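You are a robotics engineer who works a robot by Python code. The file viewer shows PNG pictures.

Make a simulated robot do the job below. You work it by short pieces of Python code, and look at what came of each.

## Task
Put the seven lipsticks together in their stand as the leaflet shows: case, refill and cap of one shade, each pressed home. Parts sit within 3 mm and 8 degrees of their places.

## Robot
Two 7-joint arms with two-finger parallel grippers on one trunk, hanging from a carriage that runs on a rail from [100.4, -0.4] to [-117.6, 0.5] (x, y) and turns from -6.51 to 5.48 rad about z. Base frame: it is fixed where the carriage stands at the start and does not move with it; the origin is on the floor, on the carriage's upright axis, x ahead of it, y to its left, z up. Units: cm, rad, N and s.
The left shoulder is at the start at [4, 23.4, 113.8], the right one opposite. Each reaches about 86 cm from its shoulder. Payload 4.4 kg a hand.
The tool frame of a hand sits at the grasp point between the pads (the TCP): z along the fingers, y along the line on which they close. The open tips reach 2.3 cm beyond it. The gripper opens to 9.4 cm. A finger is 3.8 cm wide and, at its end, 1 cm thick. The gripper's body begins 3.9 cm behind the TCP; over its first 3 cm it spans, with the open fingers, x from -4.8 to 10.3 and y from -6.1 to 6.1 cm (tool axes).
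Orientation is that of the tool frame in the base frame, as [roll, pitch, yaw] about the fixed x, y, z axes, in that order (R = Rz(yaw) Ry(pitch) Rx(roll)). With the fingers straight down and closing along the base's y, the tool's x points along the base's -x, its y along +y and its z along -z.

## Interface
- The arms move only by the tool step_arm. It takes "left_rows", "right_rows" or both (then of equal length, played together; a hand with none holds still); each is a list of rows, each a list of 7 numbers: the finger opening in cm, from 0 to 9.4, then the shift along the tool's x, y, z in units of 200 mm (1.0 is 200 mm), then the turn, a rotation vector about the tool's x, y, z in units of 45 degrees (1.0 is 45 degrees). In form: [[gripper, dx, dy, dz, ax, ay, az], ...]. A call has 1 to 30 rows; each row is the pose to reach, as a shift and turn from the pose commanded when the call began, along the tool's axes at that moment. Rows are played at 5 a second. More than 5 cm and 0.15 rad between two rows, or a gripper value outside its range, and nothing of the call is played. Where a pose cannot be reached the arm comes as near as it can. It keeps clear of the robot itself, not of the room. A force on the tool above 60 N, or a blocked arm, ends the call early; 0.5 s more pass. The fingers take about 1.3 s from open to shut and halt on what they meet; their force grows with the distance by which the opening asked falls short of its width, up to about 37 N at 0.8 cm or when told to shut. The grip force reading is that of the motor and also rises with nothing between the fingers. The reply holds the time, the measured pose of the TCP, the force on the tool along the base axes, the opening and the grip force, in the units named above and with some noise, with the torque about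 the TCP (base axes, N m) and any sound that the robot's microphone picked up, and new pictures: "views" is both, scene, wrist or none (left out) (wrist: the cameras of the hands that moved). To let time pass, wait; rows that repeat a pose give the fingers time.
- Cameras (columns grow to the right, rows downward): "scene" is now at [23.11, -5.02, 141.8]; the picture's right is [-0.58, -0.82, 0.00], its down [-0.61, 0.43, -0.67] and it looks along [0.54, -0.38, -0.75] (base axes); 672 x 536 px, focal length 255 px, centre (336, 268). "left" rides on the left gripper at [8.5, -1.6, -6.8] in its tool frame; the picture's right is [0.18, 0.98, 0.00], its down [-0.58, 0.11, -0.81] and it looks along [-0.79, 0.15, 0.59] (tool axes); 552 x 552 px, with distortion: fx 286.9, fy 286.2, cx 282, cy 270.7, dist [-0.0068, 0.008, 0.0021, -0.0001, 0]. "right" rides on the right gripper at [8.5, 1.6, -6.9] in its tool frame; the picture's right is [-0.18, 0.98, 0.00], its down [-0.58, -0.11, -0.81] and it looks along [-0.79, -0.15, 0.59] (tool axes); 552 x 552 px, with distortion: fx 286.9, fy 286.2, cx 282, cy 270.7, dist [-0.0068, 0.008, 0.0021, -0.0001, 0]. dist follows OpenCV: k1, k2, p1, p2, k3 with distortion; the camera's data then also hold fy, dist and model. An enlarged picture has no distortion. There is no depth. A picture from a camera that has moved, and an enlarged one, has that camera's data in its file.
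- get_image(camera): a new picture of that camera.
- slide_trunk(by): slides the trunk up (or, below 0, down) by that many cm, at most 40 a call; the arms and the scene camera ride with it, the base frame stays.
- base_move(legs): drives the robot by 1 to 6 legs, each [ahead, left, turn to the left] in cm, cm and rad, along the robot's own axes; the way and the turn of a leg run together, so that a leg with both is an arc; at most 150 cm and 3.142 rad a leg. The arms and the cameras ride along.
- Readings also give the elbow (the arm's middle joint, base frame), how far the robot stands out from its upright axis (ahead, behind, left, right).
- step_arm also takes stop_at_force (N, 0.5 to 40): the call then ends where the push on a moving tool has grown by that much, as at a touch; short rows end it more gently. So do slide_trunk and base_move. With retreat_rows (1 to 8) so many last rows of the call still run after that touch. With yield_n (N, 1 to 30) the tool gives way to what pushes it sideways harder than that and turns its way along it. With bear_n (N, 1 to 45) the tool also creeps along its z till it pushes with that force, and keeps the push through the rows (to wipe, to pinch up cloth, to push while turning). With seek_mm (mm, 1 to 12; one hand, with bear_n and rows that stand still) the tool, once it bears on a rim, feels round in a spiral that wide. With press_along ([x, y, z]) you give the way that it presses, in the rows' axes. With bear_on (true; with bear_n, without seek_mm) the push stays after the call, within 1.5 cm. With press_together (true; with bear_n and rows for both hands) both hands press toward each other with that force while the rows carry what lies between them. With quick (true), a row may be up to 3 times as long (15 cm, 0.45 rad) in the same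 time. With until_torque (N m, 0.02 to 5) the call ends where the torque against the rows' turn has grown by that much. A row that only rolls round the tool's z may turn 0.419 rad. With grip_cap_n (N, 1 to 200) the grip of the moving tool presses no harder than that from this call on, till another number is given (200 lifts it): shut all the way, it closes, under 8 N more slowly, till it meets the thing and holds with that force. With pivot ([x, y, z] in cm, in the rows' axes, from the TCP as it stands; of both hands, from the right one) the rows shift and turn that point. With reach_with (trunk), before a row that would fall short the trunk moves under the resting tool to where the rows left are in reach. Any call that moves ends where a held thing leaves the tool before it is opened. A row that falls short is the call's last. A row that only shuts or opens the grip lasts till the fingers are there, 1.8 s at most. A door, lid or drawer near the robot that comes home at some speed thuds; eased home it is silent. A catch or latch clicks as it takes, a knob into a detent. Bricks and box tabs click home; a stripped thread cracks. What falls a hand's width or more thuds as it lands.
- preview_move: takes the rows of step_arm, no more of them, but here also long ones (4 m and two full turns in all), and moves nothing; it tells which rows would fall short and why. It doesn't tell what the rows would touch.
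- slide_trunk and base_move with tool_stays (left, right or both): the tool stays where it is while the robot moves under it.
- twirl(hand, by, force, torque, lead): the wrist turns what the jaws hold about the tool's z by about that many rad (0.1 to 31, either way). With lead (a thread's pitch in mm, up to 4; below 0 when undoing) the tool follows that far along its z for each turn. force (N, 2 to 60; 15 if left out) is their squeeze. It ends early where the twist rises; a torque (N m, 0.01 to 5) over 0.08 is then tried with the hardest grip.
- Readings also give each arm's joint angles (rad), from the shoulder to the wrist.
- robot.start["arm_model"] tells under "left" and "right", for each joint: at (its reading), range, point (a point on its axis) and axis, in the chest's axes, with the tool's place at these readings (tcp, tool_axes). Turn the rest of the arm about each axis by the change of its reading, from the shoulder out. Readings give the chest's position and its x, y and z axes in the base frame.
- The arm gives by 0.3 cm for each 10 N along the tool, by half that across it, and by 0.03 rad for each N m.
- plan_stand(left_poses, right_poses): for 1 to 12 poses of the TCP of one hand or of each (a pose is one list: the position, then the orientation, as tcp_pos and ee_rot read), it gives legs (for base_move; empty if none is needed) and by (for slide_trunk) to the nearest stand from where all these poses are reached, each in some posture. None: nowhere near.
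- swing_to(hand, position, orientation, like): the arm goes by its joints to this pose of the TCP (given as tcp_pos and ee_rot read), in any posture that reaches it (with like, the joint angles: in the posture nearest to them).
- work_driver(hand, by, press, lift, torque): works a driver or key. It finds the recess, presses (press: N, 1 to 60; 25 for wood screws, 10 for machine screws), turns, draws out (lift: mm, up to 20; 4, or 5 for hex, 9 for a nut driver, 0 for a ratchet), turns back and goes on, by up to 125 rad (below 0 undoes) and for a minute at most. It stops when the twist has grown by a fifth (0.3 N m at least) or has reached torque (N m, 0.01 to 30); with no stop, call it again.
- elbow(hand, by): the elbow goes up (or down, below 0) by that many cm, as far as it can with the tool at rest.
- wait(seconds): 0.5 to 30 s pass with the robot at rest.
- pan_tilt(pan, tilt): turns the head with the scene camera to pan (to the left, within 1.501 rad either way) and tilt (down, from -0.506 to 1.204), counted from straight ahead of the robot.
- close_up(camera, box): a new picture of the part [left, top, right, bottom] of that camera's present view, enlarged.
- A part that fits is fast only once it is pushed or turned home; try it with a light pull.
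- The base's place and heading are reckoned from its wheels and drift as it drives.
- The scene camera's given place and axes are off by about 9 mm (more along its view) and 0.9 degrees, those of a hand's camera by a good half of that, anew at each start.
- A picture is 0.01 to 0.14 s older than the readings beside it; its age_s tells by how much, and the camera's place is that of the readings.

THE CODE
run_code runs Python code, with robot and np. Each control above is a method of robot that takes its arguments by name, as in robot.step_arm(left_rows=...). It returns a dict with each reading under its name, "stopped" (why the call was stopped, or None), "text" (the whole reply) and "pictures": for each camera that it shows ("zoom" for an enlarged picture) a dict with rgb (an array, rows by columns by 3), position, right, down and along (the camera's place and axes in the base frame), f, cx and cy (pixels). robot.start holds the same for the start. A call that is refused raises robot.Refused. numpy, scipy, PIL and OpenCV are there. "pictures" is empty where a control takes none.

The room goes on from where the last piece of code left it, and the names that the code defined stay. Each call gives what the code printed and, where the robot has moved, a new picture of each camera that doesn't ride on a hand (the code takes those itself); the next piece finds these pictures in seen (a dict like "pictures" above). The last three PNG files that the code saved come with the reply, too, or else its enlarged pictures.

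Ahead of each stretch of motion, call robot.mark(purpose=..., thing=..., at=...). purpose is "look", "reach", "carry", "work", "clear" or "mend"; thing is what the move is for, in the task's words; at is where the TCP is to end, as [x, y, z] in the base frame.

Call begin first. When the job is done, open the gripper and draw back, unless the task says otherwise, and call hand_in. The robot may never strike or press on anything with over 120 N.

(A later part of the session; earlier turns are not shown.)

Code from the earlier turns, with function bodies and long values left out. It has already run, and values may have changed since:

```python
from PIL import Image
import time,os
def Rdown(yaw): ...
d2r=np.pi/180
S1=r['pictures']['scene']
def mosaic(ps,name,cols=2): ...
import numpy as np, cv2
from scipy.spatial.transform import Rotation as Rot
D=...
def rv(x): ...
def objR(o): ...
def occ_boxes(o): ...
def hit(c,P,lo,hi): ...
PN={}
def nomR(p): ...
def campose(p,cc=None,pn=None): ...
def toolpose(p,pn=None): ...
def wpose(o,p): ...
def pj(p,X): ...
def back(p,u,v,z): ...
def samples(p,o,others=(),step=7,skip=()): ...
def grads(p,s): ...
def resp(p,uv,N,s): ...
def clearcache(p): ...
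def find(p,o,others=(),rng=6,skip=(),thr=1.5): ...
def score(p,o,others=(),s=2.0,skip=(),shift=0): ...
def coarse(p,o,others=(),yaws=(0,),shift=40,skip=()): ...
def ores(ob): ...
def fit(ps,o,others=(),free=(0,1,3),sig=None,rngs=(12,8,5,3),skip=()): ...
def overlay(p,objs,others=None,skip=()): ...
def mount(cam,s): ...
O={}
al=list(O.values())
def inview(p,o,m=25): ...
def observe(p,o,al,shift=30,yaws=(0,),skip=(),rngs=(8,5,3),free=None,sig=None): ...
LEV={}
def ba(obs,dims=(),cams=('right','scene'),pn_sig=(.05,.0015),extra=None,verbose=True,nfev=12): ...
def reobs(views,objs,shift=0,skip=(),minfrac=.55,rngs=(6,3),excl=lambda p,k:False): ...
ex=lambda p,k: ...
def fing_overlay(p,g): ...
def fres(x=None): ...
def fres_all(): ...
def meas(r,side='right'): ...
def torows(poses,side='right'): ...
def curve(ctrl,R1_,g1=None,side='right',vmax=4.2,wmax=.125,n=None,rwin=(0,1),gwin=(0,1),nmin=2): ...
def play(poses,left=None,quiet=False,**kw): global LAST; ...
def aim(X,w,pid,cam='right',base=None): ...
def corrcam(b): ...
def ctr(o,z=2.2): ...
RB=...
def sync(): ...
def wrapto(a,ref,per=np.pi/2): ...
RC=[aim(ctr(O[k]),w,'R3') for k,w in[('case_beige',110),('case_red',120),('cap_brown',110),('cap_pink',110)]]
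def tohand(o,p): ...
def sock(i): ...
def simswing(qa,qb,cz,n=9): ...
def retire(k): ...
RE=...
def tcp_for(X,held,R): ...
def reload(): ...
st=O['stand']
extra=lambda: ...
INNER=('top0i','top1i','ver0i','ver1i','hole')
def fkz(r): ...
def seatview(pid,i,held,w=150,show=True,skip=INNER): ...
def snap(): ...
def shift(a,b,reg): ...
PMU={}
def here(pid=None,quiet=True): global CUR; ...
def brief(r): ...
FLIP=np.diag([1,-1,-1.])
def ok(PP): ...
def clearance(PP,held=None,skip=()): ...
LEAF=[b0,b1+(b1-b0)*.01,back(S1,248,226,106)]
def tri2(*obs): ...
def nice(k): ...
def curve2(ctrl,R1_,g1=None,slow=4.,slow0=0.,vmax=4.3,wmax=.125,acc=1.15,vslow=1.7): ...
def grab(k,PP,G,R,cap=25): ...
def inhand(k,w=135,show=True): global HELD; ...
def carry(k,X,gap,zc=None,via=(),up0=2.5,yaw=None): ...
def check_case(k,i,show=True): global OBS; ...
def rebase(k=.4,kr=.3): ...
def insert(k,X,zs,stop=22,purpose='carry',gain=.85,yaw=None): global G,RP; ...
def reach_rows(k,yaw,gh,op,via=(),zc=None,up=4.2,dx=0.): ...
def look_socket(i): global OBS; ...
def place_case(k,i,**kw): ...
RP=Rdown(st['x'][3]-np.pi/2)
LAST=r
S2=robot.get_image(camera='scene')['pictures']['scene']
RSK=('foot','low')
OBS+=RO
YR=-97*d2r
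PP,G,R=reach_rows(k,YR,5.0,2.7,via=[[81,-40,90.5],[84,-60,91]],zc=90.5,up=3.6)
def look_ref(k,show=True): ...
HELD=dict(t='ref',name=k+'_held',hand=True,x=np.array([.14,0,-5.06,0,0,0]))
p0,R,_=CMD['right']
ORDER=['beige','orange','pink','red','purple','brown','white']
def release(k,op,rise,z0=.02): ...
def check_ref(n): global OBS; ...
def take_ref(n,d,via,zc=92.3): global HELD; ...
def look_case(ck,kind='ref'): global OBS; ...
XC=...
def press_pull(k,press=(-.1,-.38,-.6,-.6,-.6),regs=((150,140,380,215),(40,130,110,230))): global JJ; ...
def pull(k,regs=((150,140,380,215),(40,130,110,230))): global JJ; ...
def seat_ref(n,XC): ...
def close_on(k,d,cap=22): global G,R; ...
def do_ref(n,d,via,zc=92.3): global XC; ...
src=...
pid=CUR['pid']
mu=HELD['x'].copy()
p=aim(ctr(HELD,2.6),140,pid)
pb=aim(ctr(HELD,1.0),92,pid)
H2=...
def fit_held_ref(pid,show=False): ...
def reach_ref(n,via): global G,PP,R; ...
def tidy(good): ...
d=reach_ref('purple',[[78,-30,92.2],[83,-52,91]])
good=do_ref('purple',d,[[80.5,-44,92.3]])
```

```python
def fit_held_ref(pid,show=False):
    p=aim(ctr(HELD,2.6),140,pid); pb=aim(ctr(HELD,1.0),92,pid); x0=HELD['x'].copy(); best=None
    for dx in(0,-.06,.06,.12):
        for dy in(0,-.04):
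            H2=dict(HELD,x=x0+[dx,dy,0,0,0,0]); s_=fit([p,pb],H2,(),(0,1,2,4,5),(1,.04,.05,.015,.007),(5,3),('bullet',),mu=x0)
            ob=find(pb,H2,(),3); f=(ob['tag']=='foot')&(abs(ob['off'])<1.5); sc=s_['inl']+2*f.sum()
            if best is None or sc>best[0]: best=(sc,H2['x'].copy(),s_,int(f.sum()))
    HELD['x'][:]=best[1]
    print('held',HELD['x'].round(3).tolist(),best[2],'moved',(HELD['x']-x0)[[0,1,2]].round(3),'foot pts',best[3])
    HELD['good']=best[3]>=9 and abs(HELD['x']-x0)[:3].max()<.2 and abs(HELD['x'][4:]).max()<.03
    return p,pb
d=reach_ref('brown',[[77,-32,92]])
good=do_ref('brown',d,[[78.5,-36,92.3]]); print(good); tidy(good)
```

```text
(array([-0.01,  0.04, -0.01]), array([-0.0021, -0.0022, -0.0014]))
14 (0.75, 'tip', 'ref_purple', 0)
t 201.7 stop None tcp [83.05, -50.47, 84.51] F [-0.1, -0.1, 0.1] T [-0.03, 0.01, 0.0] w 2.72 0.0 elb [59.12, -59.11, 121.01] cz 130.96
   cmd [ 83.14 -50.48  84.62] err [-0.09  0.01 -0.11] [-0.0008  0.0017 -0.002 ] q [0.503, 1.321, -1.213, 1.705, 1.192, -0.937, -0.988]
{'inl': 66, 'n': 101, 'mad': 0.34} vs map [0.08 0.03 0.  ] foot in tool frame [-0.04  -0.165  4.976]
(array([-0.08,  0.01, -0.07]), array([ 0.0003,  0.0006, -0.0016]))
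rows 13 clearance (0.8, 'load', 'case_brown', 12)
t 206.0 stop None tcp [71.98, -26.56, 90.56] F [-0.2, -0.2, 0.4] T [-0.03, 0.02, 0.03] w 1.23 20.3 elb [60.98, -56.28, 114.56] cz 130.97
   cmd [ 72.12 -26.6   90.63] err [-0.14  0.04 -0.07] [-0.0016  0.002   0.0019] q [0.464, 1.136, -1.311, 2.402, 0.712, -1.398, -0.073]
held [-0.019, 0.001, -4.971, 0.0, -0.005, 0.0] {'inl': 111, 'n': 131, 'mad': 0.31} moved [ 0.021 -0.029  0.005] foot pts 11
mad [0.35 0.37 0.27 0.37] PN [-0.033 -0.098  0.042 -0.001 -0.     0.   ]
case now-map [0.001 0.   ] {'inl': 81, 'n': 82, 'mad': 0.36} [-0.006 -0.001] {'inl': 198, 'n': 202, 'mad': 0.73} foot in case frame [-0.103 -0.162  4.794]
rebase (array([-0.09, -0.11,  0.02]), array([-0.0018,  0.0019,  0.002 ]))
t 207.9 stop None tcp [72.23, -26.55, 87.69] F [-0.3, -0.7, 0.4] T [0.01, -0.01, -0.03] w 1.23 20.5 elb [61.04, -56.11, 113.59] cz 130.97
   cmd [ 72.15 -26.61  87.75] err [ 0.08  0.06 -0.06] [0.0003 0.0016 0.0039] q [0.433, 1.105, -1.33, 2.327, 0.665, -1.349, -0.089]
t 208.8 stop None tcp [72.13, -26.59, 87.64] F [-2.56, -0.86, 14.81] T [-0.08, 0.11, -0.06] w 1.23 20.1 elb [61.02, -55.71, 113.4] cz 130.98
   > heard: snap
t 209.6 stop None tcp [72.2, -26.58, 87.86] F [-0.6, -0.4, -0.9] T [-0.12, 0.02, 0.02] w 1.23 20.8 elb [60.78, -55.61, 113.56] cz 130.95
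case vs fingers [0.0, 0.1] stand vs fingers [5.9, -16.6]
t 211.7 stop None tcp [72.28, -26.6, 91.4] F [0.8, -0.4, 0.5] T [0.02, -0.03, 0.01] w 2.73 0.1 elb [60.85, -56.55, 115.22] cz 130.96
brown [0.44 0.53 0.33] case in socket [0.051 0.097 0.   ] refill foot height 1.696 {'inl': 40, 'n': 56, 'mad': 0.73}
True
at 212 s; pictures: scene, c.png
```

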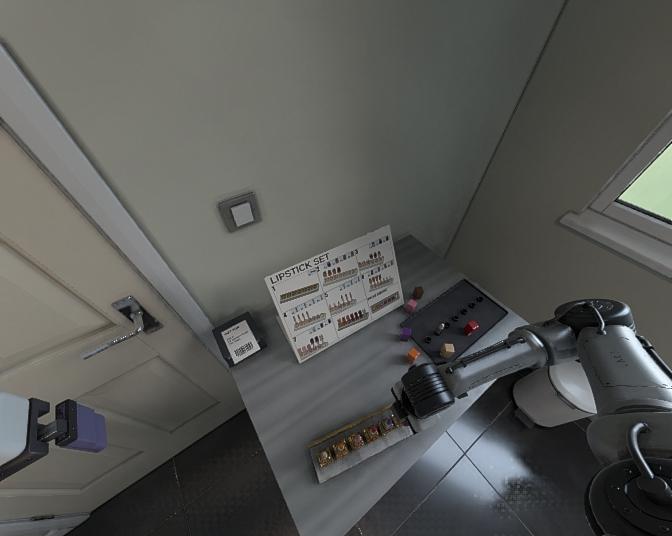

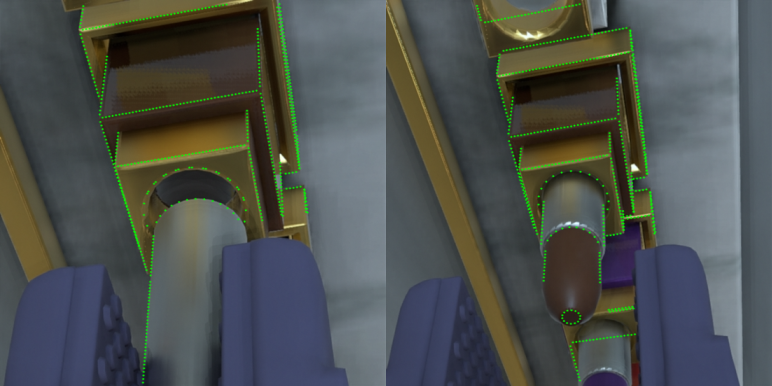

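```python
d=reach_ref('white',[[77.5,-36,92]])
good=do_ref('white',d,[[78.5,-40,92.3]]); print(good); tidy(good)
```

```text
(array([ 0.1 ,  0.05, -0.02]), array([ 0.0037, -0.0002,  0.0031]))
14 (0.73, 'tip', 'ref_brown', 0)
t 214.9 stop None tcp [83.0, -55.11, 84.63] F [-0.3, -0.3, 0.1] T [0.0, -0.02, 0.02] w 2.73 0.1 elb [58.09, -59.39, 121.8] cz 130.97
   cmd [ 83.16 -55.09  84.62] err [-0.16 -0.02  0.01] [ 0.0019 -0.0008  0.004 ] q [0.49, 1.349, -1.194, 1.597, 1.3, -0.901, -1.155]
{'inl': 68, 'n': 100, 'mad': 0.35} vs map [-0.01  0.07  0.  ] foot in tool frame [-0.085 -0.115  5.128]
(array([-0.14, -0.02,  0.08]), array([ 0.0023, -0.0001,  0.0021]))
rows 13 clearance (0.8, 'load', 'case_white', 12)
t 219.3 stop None tcp [71.34, -30.72, 90.51] F [1.0, 0.4, 0.0] T [0.01, 0.02, -0.02] w 1.24 19.7 elb [59.03, -58.92, 118.97] cz 130.78
   cmd [ 71.22 -30.74  90.78] err [ 0.12  0.02 -0.27] [-0.0006 -0.0025  0.0039] q [0.454, 1.272, -1.323, 2.4, 0.724, -1.272, -0.133]
held [0.047, 0.005, -5.119, 0.0, -0.006, -0.001] {'inl': 101, 'n': 132, 'mad': 0.33} moved [ 0.132 -0.025  0.009] foot pts 11
mad [0.4  0.44 0.3  0.35] PN [-0.045 -0.009 -0.025 -0.     0.     0.   ]
case now-map [0.005 0.01 ] {'inl': 65, 'n': 77, 'mad': 0.24} [-0.001  0.009] {'inl': 172, 'n': 200, 'mad': 0.5} foot in case frame [ 0.08  -0.156  4.579]
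rebase (array([ 0.09, -0.03, -0.2 ]), array([-0.0008, -0.0026,  0.0035]))
t 221.2 stop None tcp [71.22, -30.59, 87.88] F [0.3, -0.8, -0.3] T [0.02, 0.05, 0.0] w 1.24 19.5 elb [58.77, -57.94, 117.28] cz 130.78
   cmd [ 71.27 -30.64  87.89] err [-0.05  0.05 -0.01] [-0.0025 -0.0021  0.0039] q [0.422, 1.232, -1.342, 2.335, 0.679, -1.237, -0.136]
t 222.1 stop None tcp [71.25, -30.57, 87.65] F [-1.18, 0.59, 10.91] T [0.02, 0.07, -0.01] w 1.24 20.5 elb [59.23, -57.87, 117.21] cz 130.79
   > heard: snap
t 222.9 stop None tcp [71.25, -30.6, 88.15] F [0.8, -0.1, -0.4] T [-0.03, -0.04, -0.01] w 1.24 19.8 elb [59.16, -58.21, 117.04] cz 130.77
case vs fingers [0.2, 0.1] stand vs fingers [-0.1, -23.6]
t 225.1 stop None tcp [71.41, -30.59, 91.61] F [-0.6, 0.2, -0.1] T [-0.06, 0.02, 0.01] w 2.7 0.1 elb [58.61, -58.69, 118.78] cz 130.78
white [0.35 0.5 ] case in socket [-0.016  0.069  0.   ] refill foot height 1.683 {'inl': 31, 'n': 54, 'mad': 0.76}
True
at 225 s; pictures: scene, c.png
```

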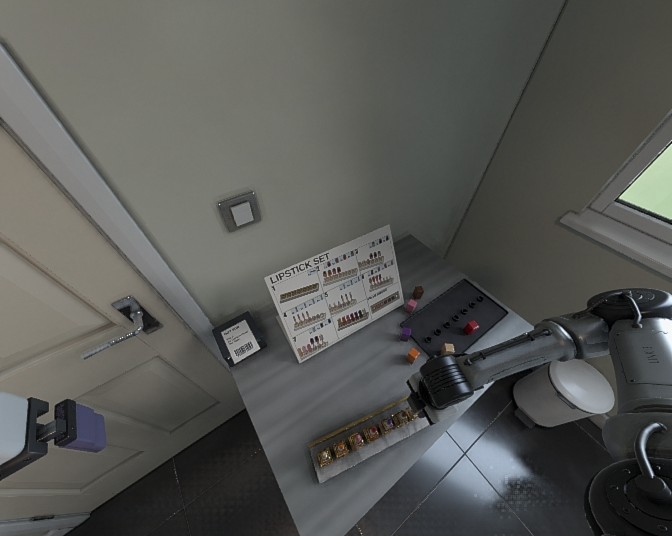

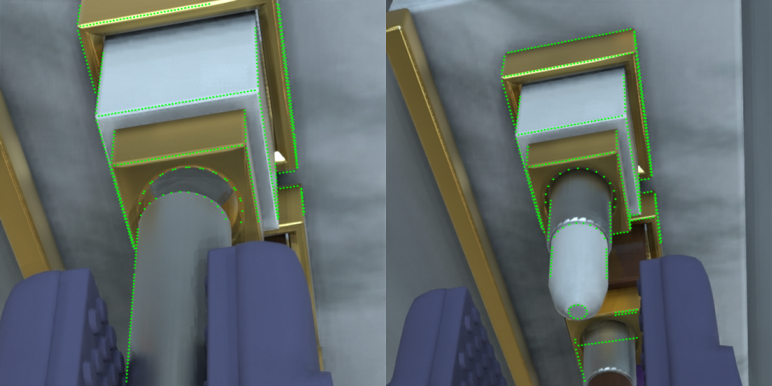

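```python
CG=4.1
def thin(PP,n):
    idx=np.unique(np.linspace(0,len(PP)-1,n).round().astype(int)); return [PP[i] for i in idx]
def roundtrip(PP,i,gh):
    "preview the reach and the later carry together, so the arm cannot get stuck in a wrong posture"
    p,R,_=PP[-1]; RP_=Rdown(st['x'][3]-np.pi/2); T=sock(i)+[0,0,D['h']+gh]; A=T+[0,0,5.6]; M=(p+A)/2+[3,0,0]; M[2]=A[2]
    Rm=R@rv(.5*Rot.from_matrix(R.T@RP_).as_rotvec())
    return ok(thin(PP,16)+[(p+[0,0,6],R,0),(M,Rm,0),(A,RP_,0),(T,RP_,0)])
def get_cap(n,yaw,via=(),gh=CG,op=3.9,dx=0.,zc=90.5):
    global G,R,PP
    k='cap_'+n; print(rebase())
    PP,G,R=reach_rows(k,wrapto(O[k]['x'][3],yaw*d2r),gh,op,via=via,zc=zc,up=4.2,dx=dx)
    c=clearance(PP,skip=(k,))
    if c[0]<.45: print(c); return False
    if not(roundtrip(PP,ORDER.index(n)+1,gh) and grab(k,PP,G,R)): return False
    inhand(k,w=160); return 2.25<LAST['right_width']<2.45
good=get_cap('beige',-115); print(good)
```

```text
(array([0.08, 0.1 , 0.09]), array([-0.0013, -0.0013, -0.0013]))
rows 12 clearance (0.7, 'tip', 'ref_white', 2)
t 228.9 stop None tcp [77.0, -51.26, 83.73] F [0.1, -1.6, 0.4] T [0.02, 0.0, 0.01] w 2.4 22.0 elb [56.07, -60.18, 123.33] cz 130.78
   cmd [ 77.06 -51.33  83.67] err [-0.06  0.07  0.06] [0.0051 0.0043 0.0027] q [0.393, 1.422, -1.248, 1.805, 1.141, -0.805, -0.323]
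expected [ 0.032  0.    -4.138] held [ 2.000e-03 -4.000e-03 -4.186e+00  0.000e+00  0.000e+00  0.000e+00] {'inl': 108, 'n': 110, 'mad': 0.29} tcp-cmd [-0.02  0.05  0.04]
True
at 229 s; pictures: scene, a.png
```

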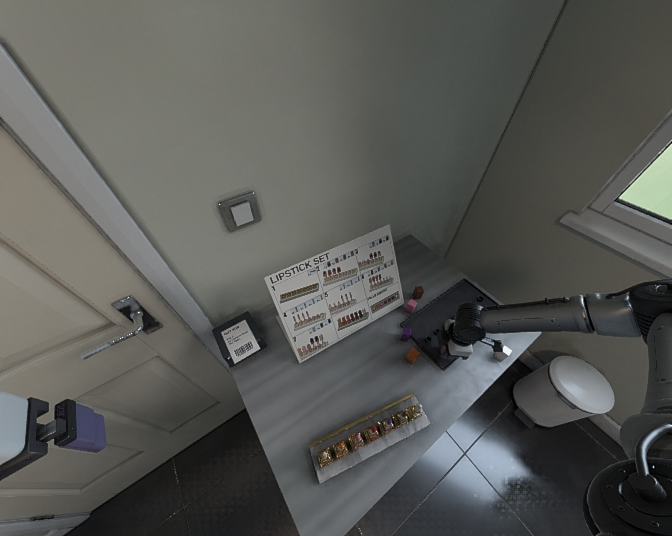

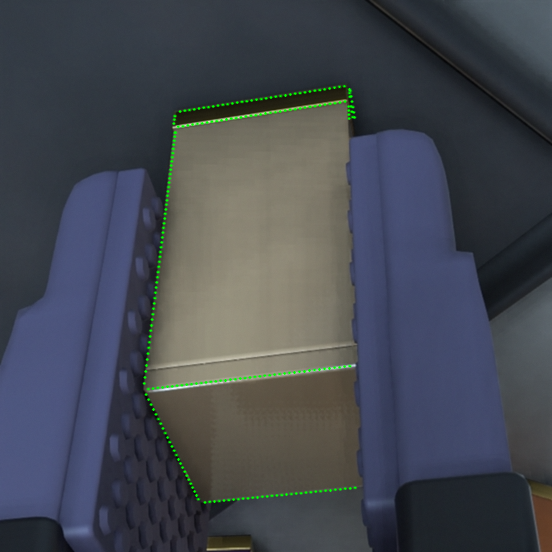

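```python
def look_neck(n):
    global OBS
    pid=here(); o=O['case_'+n]; i=ORDER.index(n)+1; x0=HELD['x'].copy()
    p=aim(ctr(HELD),160,pid); sh_=fit([p],HELD,(),(0,1,2),(1,.05,.05),(5,3),INNER)
    V=[aim(o['x'][:3]+[0,0,3.2],105,pid)]+([aim(sock(i+1)+[0,0,2.5],130,pid)] if i<7 else [aim(sock(7)+[0,-.8,1.],120,pid)])
    for v in V: v['held']=[dict(HELD,x=HELD['x'].copy())]
    objs=[o]+([O['case_'+ORDER[i]]] if i<7 else []); SK=('hole',)
    new=reobs(V,objs,shift=30,rngs=(6,4,3),minfrac=.5,skip=INNER)+reobs(V,[st],shift=30,rngs=(6,4,3),minfrac=.5)
    OBS+=new; m=ba(OBS,extra=extra,verbose=False,nfev=5); dp=PN[pid]-PMU[pid]; print('held',HELD['x'][:3].round(3),(HELD['x']-x0)[:3].round(3),sh_,'mad',np.round(m[-len(new):],2),'PN',dp.round(3))
    oth=[a for a in al if a is not o]
    q_=dict(o,x=o['x'].copy()); s_=fit(V[:1],q_,oth,(0,1,3),(.1,.1,.03),(4,3),INNER)
    q2=dict(o,x=o['x'].copy()); s2=fit(V[:1],q2,oth,(0,1,3),(.1,.1,.03),(4,3),SK)
    Xc=(q_['x']+q2['x'])/2
    foot=objR(st).T@(wpose(HELD,CUR)[0]-Xc[:3]); print('case now-map',(q_['x']-o['x'])[:2].round(3),s_,(q2['x']-o['x'])[:2].round(3),s2,'yaw-stand',round(Xc[3]-st['x'][3],4),'foot in case frame',foot.round(3))
    Image.fromarray(overlay(V[0],[dict(o,x=Xc),HELD,O['ref_'+n]],others=al,skip=('foot','low','hole'))).save('a.png')
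    return Xc,bool(sh_['inl']>.75*sh_['n'] and s_['inl']>.7*s_['n'] and abs(dp[:3]).max()<.2 and abs(foot[:2]).max()<.35 and abs(Xc[:3]-o['x'][:3]).max()<.1)
def carry_cap(n,via,gap=5.15,zc=94.5,up0=3.):
    print(rebase()); return carry('cap_'+n,O['case_'+n]['x'][:3]+[0,0,D['h']],gap,zc=zc,via=via,up0=up0)
if carry_cap('beige',[[80,-25,94.5]]): XC,good=look_neck('beige'); print(good)
```

```text
(array([-0.02,  0.05,  0.04]), array([0.0042, 0.0037, 0.0027]))
rows 18 clearance (0.59, 'load', 'ref_beige', 17)
t 233.0 stop None tcp [76.9, -5.92, 93.22] F [0.3, -0.4, 0.2] T [0.01, 0.01, 0.01] w 2.4 21.7 elb [74.44, -38.27, 104.32] cz 130.78
   cmd [76.84 -6.03 93.24] err [ 0.06  0.11 -0.02] [-0.0028  0.0012 -0.0081] q [0.682, 0.475, -1.388, 2.21, 0.78, -1.799, 0.22]
held [-9.00e-03  2.00e-03 -4.21e+00] [-0.011  0.006 -0.024] {'inl': 103, 'n': 110, 'mad': 0.65} mad [0.33 0.5  0.26 0.29] PN [-0.016  0.013 -0.005  0.    -0.     0.   ]
case now-map [-0.002 -0.004] {'inl': 78, 'n': 82, 'mad': 0.3} [-0.009  0.002] {'inl': 179, 'n': 204, 'mad': 0.71} yaw-stand 0.0073 foot in case frame [0.039 0.157 8.121]
True
at 233 s; pictures: scene, a.png
```

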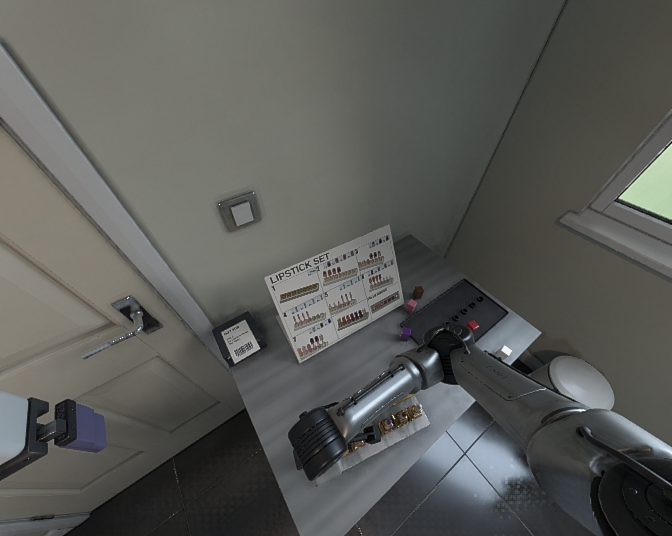

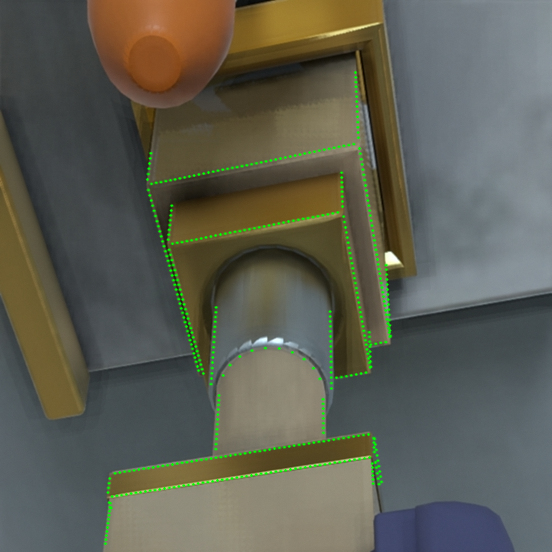

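```python
def cap_target(n,XC):
    i=ORDER.index(n)+1; X=XC[:3].copy(); X[:2]=.7*XC[:2]+.3*sock(i)[:2]; return X+[0,0,D['h']]
def insert(k,X,zs,stop=22,purpose='carry',gain=.85,yaw=None,kr=.25):
    global G,RP
    print('rebase',rebase(gain,kr))
    RP=Rdown(st['x'][3]-np.pi/2 if yaw is None else yaw); G=X-RP@FLIP@HELD['x'][:3]
    PP=[(G+[0,0,z],RP,0.) for z in zs]
    if not ok(PP): return None
    robot.mark(purpose=purpose,thing=nice(k),at=G.round(2).tolist())
    return play(PP,stop_at_force=stop)
r=insert('cap_beige',cap_target('beige',XC),(4.7,4.2,3.7,3.2,2.7,2.2,1.7,1.35),stop=4,kr=.5)
XC,good=look_neck('beige'); print(good)
```

```text
rebase (array([ 0.06,  0.13, -0.04]), array([-0.0024,  0.001 , -0.0075]))
t 234.9 stop None tcp [76.87, -6.06, 89.43] F [-1.5, -0.2, -0.4] T [0.0, -0.02, 0.0] w 2.4 21.8 elb [73.37, -38.65, 103.71] cz 130.78
   cmd [76.81 -6.08 89.47] err [ 0.06  0.02 -0.04] [ 0.0003  0.0016 -0.0001] q [0.646, 0.487, -1.426, 2.136, 0.717, -1.712, 0.169]
held [ 0.042 -0.014 -4.181] [ 0.051 -0.016  0.029] {'inl': 101, 'n': 110, 'mad': 0.36} mad [ 0.43 32.77  0.54] PN [ 0.038 -0.064  0.048 -0.    -0.     0.   ]
case now-map [-0.015 -0.015] {'inl': 9, 'n': 10, 'mad': 0.27} [-0.019 -0.016] {'inl': 55, 'n': 65, 'mad': 0.33} yaw-stand 0.0021 foot in case frame [ 0.079 -0.088  4.457]
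True
at 235 s; pictures: scene, a.png
```

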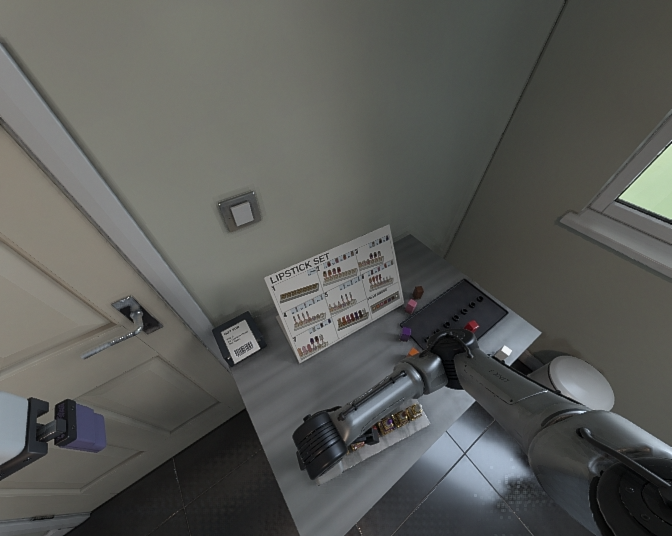

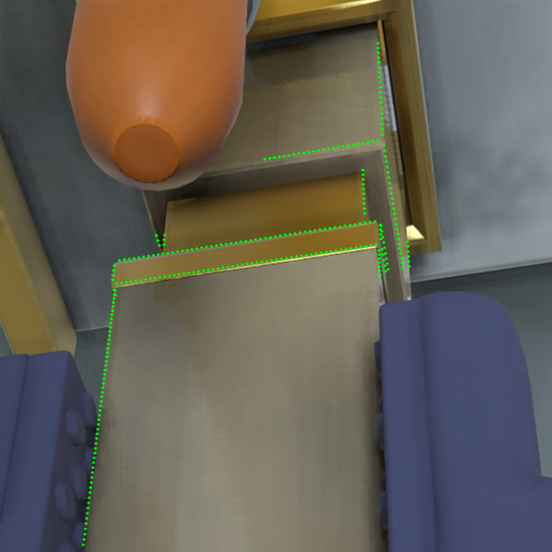

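```python
OBS=[b for b in OBS if np.median(abs(ores(b)))<2.5]
HELD['x'][:3]=[.015,-.005,-4.19]
r=insert('cap_beige',cap_target('beige',XC),(1.2,.95,.7,.4,.2,.2),stop=6,gain=.7)
BOX=[215,100,335,220]; K0=snap(); Image.fromarray(K0).save('a.png')
```

```text
rebase (array([ 0.09, -0.05,  0.04]), array([-0.0014,  0.0012,  0.0012]))
t 236.3 stop None tcp [76.68, -6.05, 88.26] F [0.5, -0.3, 1.3] T [0.0, 0.01, -0.01] w 2.4 21.6 elb [72.68, -38.6, 103.31] cz 130.79
   > heard: snap
   cmd [76.81 -6.06 88.3 ] err [-0.13  0.01 -0.04] [ 0.0003  0.0016 -0.0001] q [0.634, 0.487, -1.438, 2.112, 0.698, -1.686, 0.159]
at 236 s; pictures: scene, a.png
```

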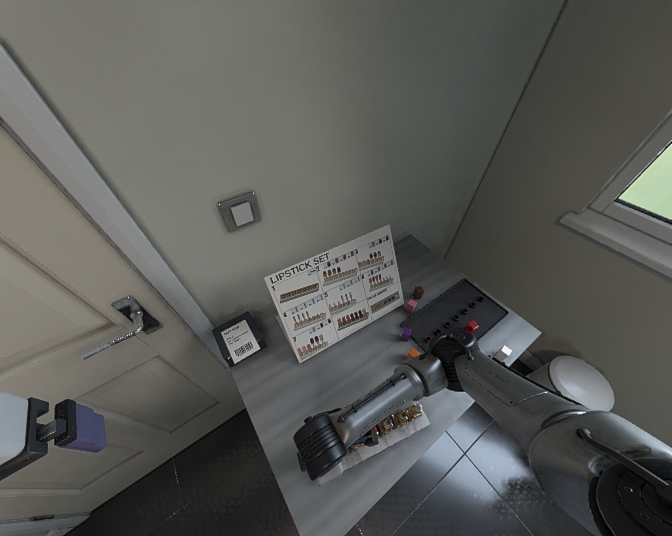

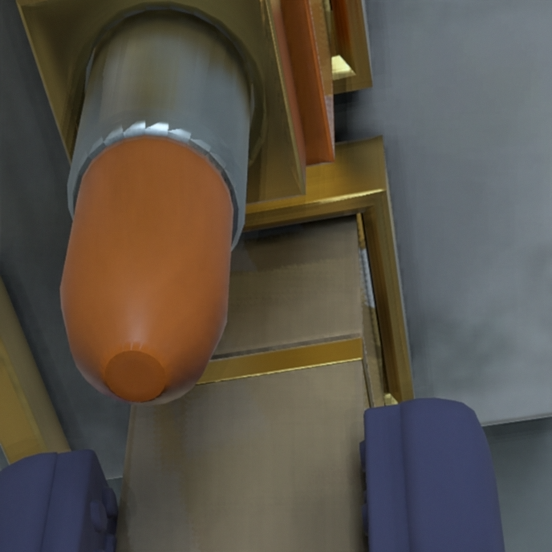

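```python
def press_cap(k):
    robot.mark(purpose='work',thing=nice(k),at=G.round(2).tolist())
    r=play([(G+[0,0,z],RP,0.) for z in(-.2,-.48,-.48,-.48)],quiet=True); brief(r); return r
def pull_cap(k):
    global JJ
    J1=snap(); robot.mark(purpose='work',thing=nice(k),at=(G+[0,0,.4]).round(2).tolist())
    r=play([(G+[0,0,z],RP,0.) for z in(0,.42,.42)],quiet=True); brief(r); J2=snap(); JJ=(J1,J2)
    # colour profile across the joint, in the fingers' frame
    t,R=wpose(HELD,CUR); pz=robot.close_up(camera='right',box=BOX)['pictures']['zoom']; pz.update(cam='right',pid='tmp')
    t,R=wpose(HELD,pz); P=np.array([[t+R@np.array([1.2,y,z]) for y in np.linspace(-1.0,-.1,10)] for z in np.linspace(-.8,.6,57)])
    uv=pj(pz,P).astype(np.float32); pr=[cv2.remap(J,uv,None,cv2.INTER_LINEAR).astype(float).mean(1) for J in(J1,J2)]
    dd=np.linalg.norm(pr[0]-pr[1],axis=1); s_=shift(J1,J2,(335,120,410,260))
    print('joint profile change max %.1f mean %.1f'%(dd.max(),dd.mean()),'stand vs fingers',[float(x) for x in s_])
    mosaic([J1[130:430,180:480],J2[130:430,180:480]],'p.png'); return dd,s_
r=press_cap('cap_beige'); dd,s_=pull_cap('cap_beige'); os.remove('a.png')
```

```text
t 237.2 stop None tcp [76.8, -6.07, 88.19] F [-3.0, -0.97, 17.59] T [-0.09, 0.15, -0.03] w 2.4 22.2 elb [72.68, -38.6, 103.31] cz 130.8
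t 238.0 stop None tcp [76.78, -6.03, 88.43] F [-1.1, -0.9, 0.1] T [-0.02, 0.01, -0.01] w 2.4 22.3 elb [72.9, -38.18, 103.23] cz 130.76
joint profile change max 19.2 mean 11.1 stand vs fingers [-1.0, -8.6]
at 238 s; pictures: scene, p.png
```

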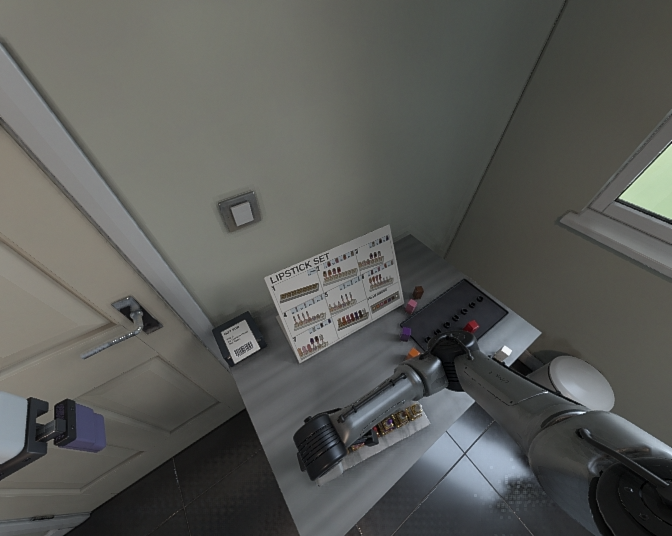

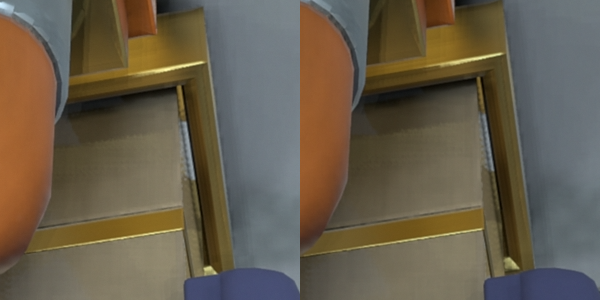

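```python
def check_cap(n):
    global OBS
    pid=here(); i=ORDER.index(n)+1; c=O['case_'+n]
    o=O['cap_'+n]; o['x'][:]=np.r_[c['x'][:3]+[0,0,D['h']],c['x'][3],0,0]; al.append(o)
    V=[aim(c['x'][:3]+[0,0,4.5],170,pid)]+([aim(sock(i+1)+[0,0,2.],150,pid)] if i<7 else [])
    new=reobs(V,[st],shift=24,rngs=(6,4,3),minfrac=.55)+(reobs(V[1:],[O['case_'+ORDER[i]]],shift=24,rngs=(6,4,3),minfrac=.55,skip=INNER) if i<7 else [])
    OBS+=new; m=ba(OBS,extra=extra,verbose=False,nfev=5); OBS=[b for b,x in zip(OBS,m) if x<2.5]
    q_=dict(o,x=o['x'].copy()); s_=fit(V[:1],q_,[a for a in al if a is not o and a['name']!='ref_'+n],(0,1,2,3),(.1,.1,.3,.05),(9,5,3),INNER)
    off=objR(st).T@(q_['x'][:3]-sock(i))-[0,0,D['h']]; print(n,np.round(m[-len(new):],2),'cap vs its place',off.round(3),'yaw',round(q_['x'][3]-st['x'][3],4),s_)
    Image.fromarray(overlay(V[0],[q_,st],others=[a for a in al if a is not o])).save('b.png'); return abs(off).max()<.22
release('cap_beige',3.8,(.8,2.2,3.4,3.9),z0=.05); brief(LAST); good=check_cap('beige')
if good: good=get_cap('orange',-100,via=[[80,-18,92.3]],zc=90); print(good)
```

```text
t 240.1 stop None tcp [76.72, -6.06, 91.98] F [-0.6, -0.8, -0.1] T [0.0, -0.01, -0.03] w 3.77 0.0 elb [73.86, -38.29, 103.94] cz 130.78
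beige [0.65 0.37 0.28] cap vs its place [0.037 0.048 0.193] yaw 0.0036 {'inl': 121, 'n': 126, 'mad': 0.22}
(array([-0.02, -0.07,  0.08]), array([-0.0008,  0.0005,  0.0014]))
rows 15 clearance (0.94, 'tip', 'cap_beige', 1)
t 244.8 stop None tcp [82.0, -41.54, 83.32] F [-0.2, 0.1, -0.1] T [0.04, 0.0, 0.02] w 2.38 22.2 elb [61.36, -57.91, 118.64] cz 130.8
   cmd [ 82.09 -41.57  83.23] err [-0.09  0.03  0.09] [ 0.0001 -0.0006 -0.0036] q [0.632, 1.234, -1.408, 1.861, 1.011, -0.983, -0.988]
expected [-0.074  0.    -4.156] held [-0.089  0.005 -4.103  0.     0.     0.   ] {'inl': 104, 'n': 108, 'mad': 0.22} tcp-cmd [ 0.03 -0.07  0.06]
True
at 245 s; pictures: scene, b.png, a.png
```

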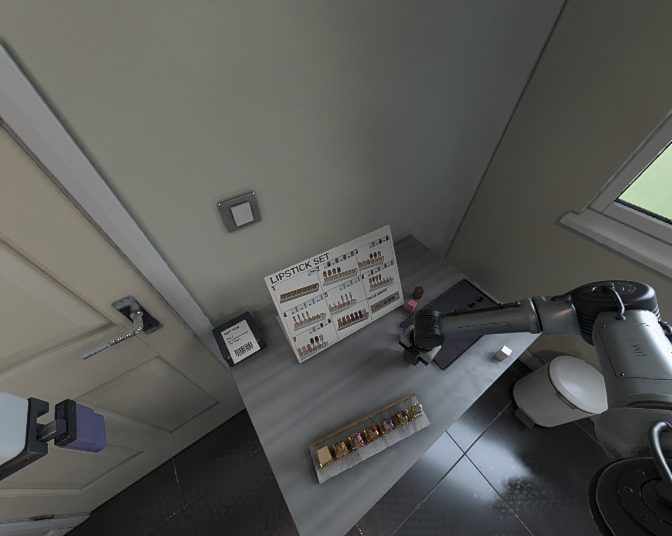

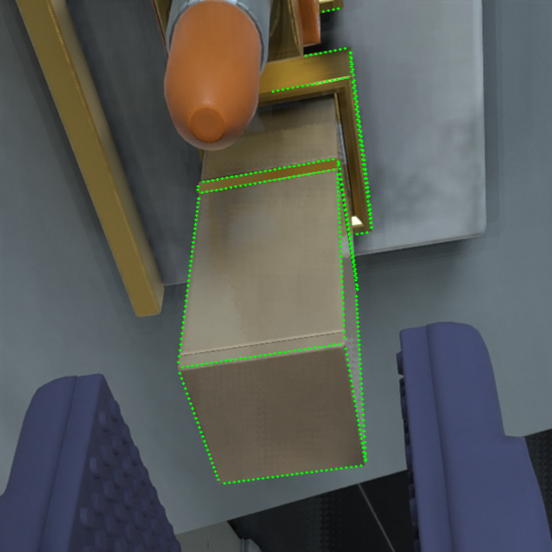

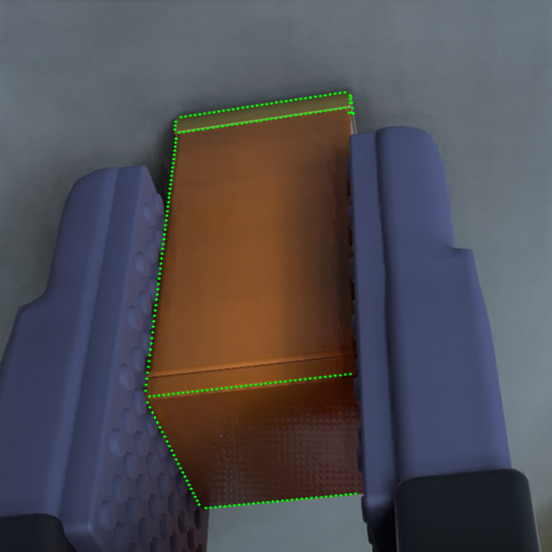

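```python
def cap_target(n,XC):
    i=ORDER.index(n)+1; d=objR(st).T@(XC[:3]-sock(i)); d[:2]*=[.7,.45]; return sock(i)+objR(st)@d+[0,0,D['h']+.1]
def look_neck(n):
    global OBS
    pid=here(); o=O['case_'+n]; i=ORDER.index(n)+1; x0=HELD['x'].copy()
    p=aim(ctr(HELD),160,pid); H2=dict(HELD,x=x0.copy()); sh_=fit([p],H2,(),(0,1,2),(1,.05,.05),(5,3),INNER); HELD['x'][:]=(x0+H2['x'])/2
    V=[aim(o['x'][:3]+[0,0,3.2],105,pid)]+([aim(sock(i+1)+[0,0,2.5],130,pid)] if i<7 else [aim(sock(7)+[0,-.8,1.],120,pid)])
    for v in V: v['held']=[dict(HELD,x=HELD['x'].copy())]
    objs=[o]+([O['case_'+ORDER[i]]] if i<7 else []); SK=('hole',)
    new=reobs(V,objs,shift=26,rngs=(6,4,3),minfrac=.5,skip=INNER)+reobs(V,[st],shift=26,rngs=(6,4,3),minfrac=.5)
    OBS+=new; m=ba(OBS,extra=extra,verbose=False,nfev=5); OBS=[b for b,x in zip(OBS,m) if x<2.5]; dp=PN[pid]-PMU[pid]; print('held',HELD['x'][:3].round(3),(H2['x']-x0)[:3].round(3),sh_,'mad',np.round(m[-len(new):],2),'PN',dp.round(3))
    oth=[a for a in al if a is not o]
    q_=dict(o,x=o['x'].copy()); s_=fit(V[:1],q_,oth,(0,1,3),(.1,.1,.03),(4,3),INNER)
    q2=dict(o,x=o['x'].copy()); s2=fit(V[:1],q2,oth,(0,1,3),(.1,.1,.03),(4,3),SK)
    Xc=(q_['x']+q2['x'])/2
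    foot=objR(st).T@(wpose(HELD,CUR)[0]-Xc[:3]); print('case now-map',(q_['x']-o['x'])[:2].round(3),s_,(q2['x']-o['x'])[:2].round(3),s2,'yaw-stand',round(Xc[3]-st['x'][3],4),'foot in case frame',foot.round(3))
    Image.fromarray(overlay(V[0],[dict(o,x=Xc),HELD,O['ref_'+n]],others=al,skip=('foot','low','hole'))).save('a.png')
    return Xc,bool(sh_['inl']>.75*sh_['n'] and abs(H2['x']-x0).max()<.12 and s_['inl']>.7*s_['n'] and max(m[-len(new):])<1.5 and abs(dp[:3]).max()<.2 and abs(foot[:2]).max()<.35 and abs(Xc[:3]-o['x'][:3]).max()<.1)
def pull_cap(k):
    J1=snap(); robot.mark(purpose='work',thing=nice(k),at=(G+[0,0,.45]).round(2).tolist())
    r=play([(G+[0,0,z],RP,0.) for z in(0,.45,.45)],quiet=True); brief(r); J2=snap()
    s_=shift(J1,J2,(335,120,410,260)); print('stand vs fingers',[float(x) for x in s_])
    mosaic([J1[130:430,180:480],J2[130:430,180:480]],'p.png'); return s_
def seat_cap(n,XC):
    k='cap_'+n
    r=insert(k,cap_target(n,XC),(4.6,4.1,3.6,3.1,2.6,2.1,1.6,1.2,.9,.6,.3,.15),stop=7,kr=.45)
    if r is None or r['stopped'] or r['right_force'][2]>7: return False
    r2=press_cap(k)
    if 'snap' not in r['text']+r2['text']: return False
    pull_cap(k); return True
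good=carry_cap('orange',[[80,-22,94.5]],gap=5.2)
if good: XC,good=look_neck('orange')
if good: good=seat_cap('orange',XC)
print(good)
```

```text
(array([ 0.03, -0.07,  0.06]), array([-0.0003, -0.0004, -0.0036]))
rows 15 clearance (0.65, 'load', 'ref_orange', 14)
t 248.3 stop None tcp [75.82, -10.32, 92.97] F [0.4, -0.1, -0.5] T [-0.02, -0.01, -0.02] w 2.38 22.1 elb [72.68, -42.55, 105.86] cz 130.93
   cmd [ 75.88 -10.26  93.21] err [-0.06 -0.06 -0.24] [ 0.0026 -0.0022 -0.0012] q [0.675, 0.613, -1.403, 2.297, 0.775, -1.738, 0.195]
held [-0.097  0.005 -4.109] [-0.015  0.001 -0.012] {'inl': 102, 'n': 108, 'mad': 0.22} mad [0.31 0.59 0.23 0.24] PN [-0.023  0.039 -0.017  0.     0.     0.   ]
case now-map [0.003 0.013] {'inl': 76, 'n': 79, 'mad': 0.34} [-0.004  0.   ] {'inl': 171, 'n': 200, 'mad': 0.57} yaw-stand 0.0029 foot in case frame [-0.059 -0.03   8.093]
rebase (array([-0.07, -0.03, -0.14]), array([ 0.0034, -0.0022, -0.001 ]))
t 251.0 stop None tcp [75.92, -10.26, 88.28] F [1.0, 1.4, 0.4] T [0.01, -0.02, 0.01] w 2.38 22.6 elb [71.09, -42.68, 104.95] cz 130.93
   cmd [ 75.86 -10.29  88.27] err [0.06 0.03 0.01] [ 0.0026 -0.0022 -0.0012] q [0.623, 0.614, -1.447, 2.189, 0.689, -1.63, 0.141]
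t 252.0 stop None tcp [75.96, -10.3, 88.13] F [-2.45, -1.72, 14.39] T [-0.07, 0.08, 0.0] w 2.38 22.3 elb [71.18, -42.62, 104.68] cz 130.93
   > heard: snap
t 252.8 stop None tcp [75.85, -10.36, 88.58] F [0.1, -0.1, -0.4] T [0.02, 0.01, -0.01] w 2.38 22.3 elb [71.58, -42.71, 105.22] cz 130.78
stand vs fingers [-2.1, -18.8]
True
at 253 s; pictures: scene, a.png, p.png
```

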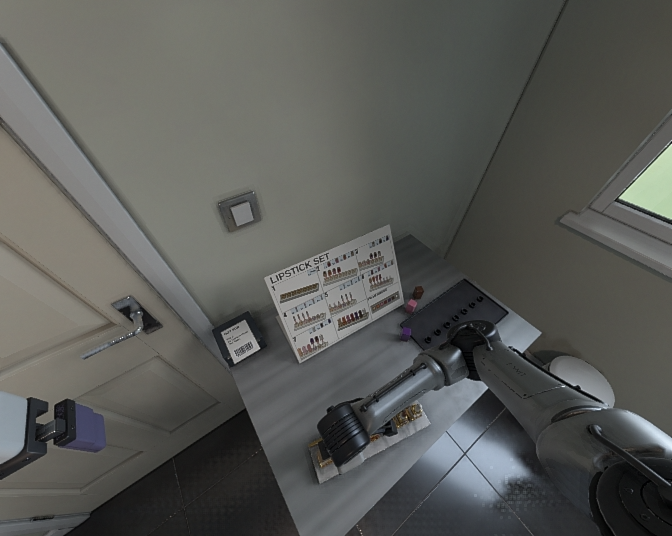

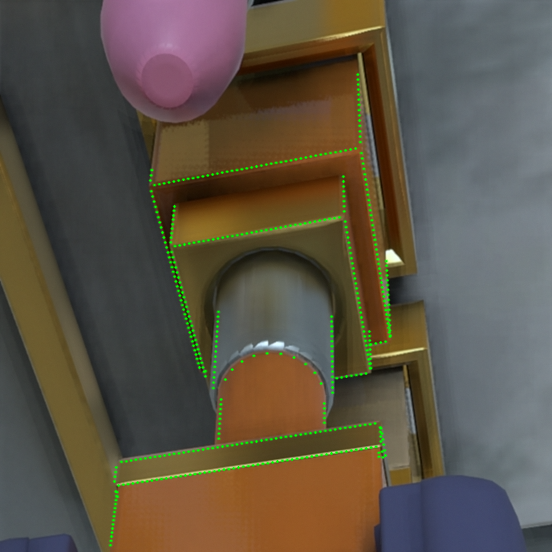

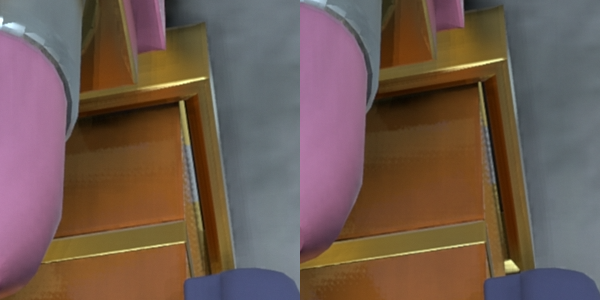

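```python
def check_cap(n):
    global OBS
    pid=here(); i=ORDER.index(n)+1; c=O['case_'+n]
    o=O['cap_'+n]; o['x'][:]=np.r_[c['x'][:3]+[0,0,D['h']+.12],c['x'][3],0,0]; al.append(o)
    V=[aim(c['x'][:3]+[0,0,4.5],170,pid)]+([aim(sock(i+1)+[0,0,2.],150,pid)] if i<7 else [])
    new=reobs(V,[st],shift=24,rngs=(6,4,3),minfrac=.55)+(reobs(V[1:],[O['case_'+ORDER[i]]],shift=24,rngs=(6,4,3),minfrac=.55,skip=INNER) if i<7 else [])
    OBS+=new; m=ba(OBS,extra=extra,verbose=False,nfev=5); OBS=[b for b,x in zip(OBS,m) if x<2.5]
    q_=dict(o,x=o['x'].copy()); s_=fit(V[:1],q_,[a for a in al if a is not o and a['name']!='ref_'+n],(0,1,2,3),(.1,.1,.3,.05),(9,5,3),INNER)
    off=objR(st).T@(q_['x'][:3]-sock(i))-[0,0,D['h']]; print(n,np.round(m[-len(new):],2),'cap vs body top',off.round(3),'yaw',round(q_['x'][3]-st['x'][3],4),s_)
    Image.fromarray(overlay(V[0],[q_,st],others=[a for a in al if a is not o])).save('b.png'); return abs(off[:2]).max()<.2 and -.1<off[2]<.28
release('cap_orange',3.8,(.8,2.2,3.4,3.9),z0=.0); brief(LAST); good=check_cap('orange')
for p,uv in((RB[3],(44,328)),(RB[2],(543,338)),(RC[2],(497,287)),(RC[3],(22,279))): print(back(p,*uv,LEV['table']).round(2))
def leaf_overlay(p):
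    im=p['rgb'].copy(); a,b,c=LEAF
    for P in(np.linspace(a,b,200),np.linspace(b,b+c-a,150)):
        for u in pj(p,P):
            if abs(u).max()<3000: cv2.circle(im,(int(u[0]),int(u[1])),1,(0,255,0),-1)
    return im
mosaic([leaf_overlay(RB[3]),leaf_overlay(RE[3])],'a.png'); print(LEAF,O['cap_pink']['x'])
```

```text
t 255.1 stop None tcp [75.9, -10.25, 92.02] F [0.0, 0.5, 0.0] T [-0.01, 0.01, 0.01] w 3.78 0.0 elb [72.69, -42.94, 105.72] cz 130.8
orange [0.51 0.43 0.46] cap vs body top [ 0.02  -0.008  0.218] yaw 0.001 {'inl': 119, 'n': 127, 'mad': 0.31}
[ 97.99 -54.5   79.13]
[ 97.98 -54.51  79.13]
[ 98.   -54.47  79.13]
[ 98.04 -54.47  79.13]
[array([101.29247243, -13.03892201,  79.11992216]), array([ 97.30550611, -54.41342671,  79.11992216]), array([115.35509642, -13.90384282, 106.        ])] [ 94.72505125 -54.08589641  79.13446355   0.2734824    0.
   0.        ]
at 255 s; pictures: scene, b.png, a.png
```

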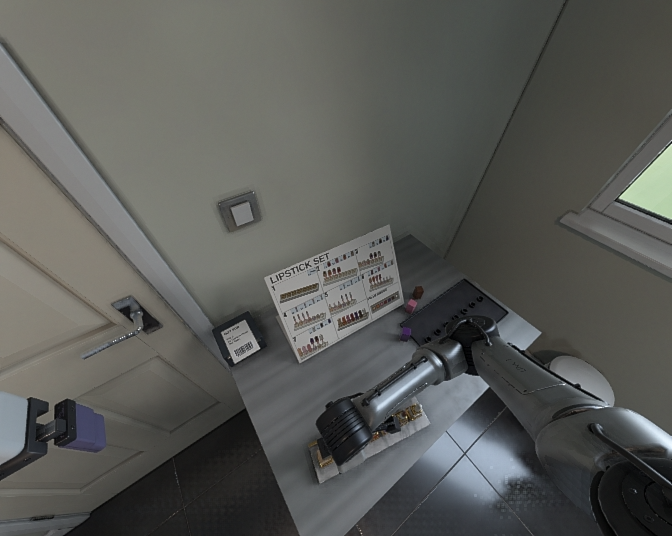

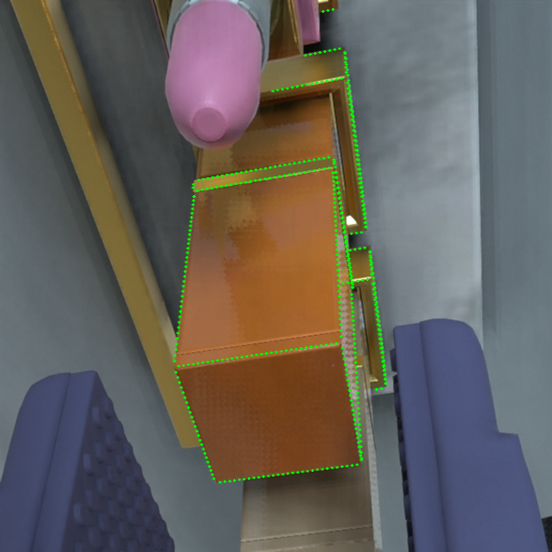

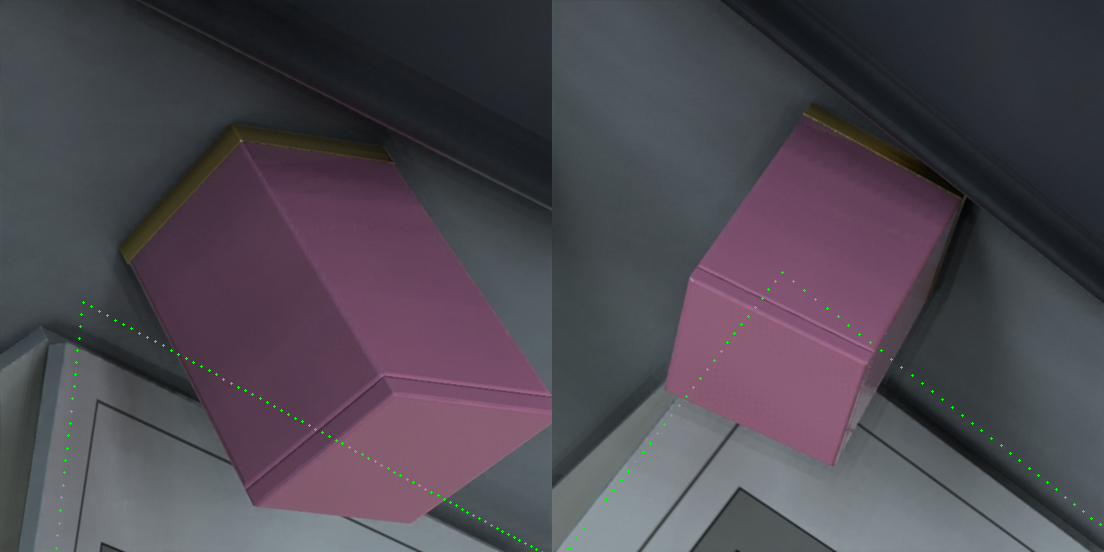

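```python
def on_side(p,u,v):
    c=campose(p)[0]; d=back(p,u,v,0)-c; n=np.array([.095,.995,0]); return c+d*((np.array([97.8,-54.48,0])-c)@n)/(d@n)
for p,uv in((RB[3],(50,345)),(RB[3],(24,550)),(RC[2],(502,305)),(RC[2],(472,510)),(RE[3],(122,395)),(RE[3],(0,540))): print(on_side(p,*uv).round(2))
S2['pid']='S2'; print(tri2((S1,400,175),(S2,389,225)).round(1))
LEAF[1]=np.array([97.65,-54.55,79.13]); LEAF[0]=LEAF[0]+[.3,0,0]; LEAF[2]=LEAF[0]+[12.3,-1.1,27]
rebase(); k='cap_pink'
for yaw,gh,op,dx in[(-75,4.1,3.5,0),(-75,5.0,3.5,0),(-75,5.0,3.5,.5),(-165,4.1,3.7,.4),(-165,5.0,3.7,.4)]:
    PP,G,R=reach_rows(k,wrapto(O[k]['x'][3],yaw*d2r),gh,op,via=[[84,-28,92.3]],zc=90.5,up=4.2,dx=dx); print(yaw,gh,op,dx,len(PP),clearance(PP[4:],skip=(k,)) if False else clearance(PP,skip=(k,'cap_orange','ref_pink','ref_red')))
```

```text
[ 98.02 -54.5   79.48]
[ 99.61 -54.65  82.53]
[ 98.03 -54.5   79.51]
[ 99.71 -54.66  82.56]
[ 99.19 -54.61  81.24]
[101.05 -54.79  83.84]
[112.5 -55.3 105.6]
-75 4.1 3.5 0 18 (0.05, 'body', 'leaflet', 17)
-75 5.0 3.5 0 18 (0.44, 'body', 'leaflet', 17)
-75 5.0 3.5 0.5 18 (0.44, 'body', 'leaflet', 17)
-165 4.1 3.7 0.4 18 (1.29, 'tip', 'ref_orange', 1)
-165 5.0 3.7 0.4 18 (1.29, 'tip', 'ref_orange', 1)
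at 255 s; pictures: none, as the robot has not moved
```

```python
LEAF[2]=LEAF[0]+[13.8,-1.3,26.7]
def rebase0(*a,**k): return ''
_rb=rebase; rebase=rebase0      # already done for this pose
good=get_cap('pink',-165,via=[[84,-28,92.6]],gh=4.2,op=3.7,dx=.3,zc=90.5); rebase=_rb; print(good)
```

```text
rows 18 clearance (0.83, 'tip', 'cap_orange', 0)
t 260.1 stop None tcp [94.59, -54.13, 83.56] F [0.3, 0.6, -0.2] T [-0.02, 0.04, 0.01] w 2.38 22.0 elb [65.69, -54.83, 115.04] cz 130.83
   cmd [ 94.44 -54.17  83.33] err [0.15 0.04 0.23] [-0.0035 -0.001   0.0011] q [0.63, 1.052, -1.061, 1.229, 1.264, -1.114, -0.145]
expected [-0.147  0.    -4.463] held [-1.790e-01  1.000e-03 -4.415e+00  0.000e+00  0.000e+00  0.000e+00] {'inl': 98, 'n': 106, 'mad': 0.36} tcp-cmd [0.15 0.04 0.26]
True
at 260 s; pictures: scene, a.png
```

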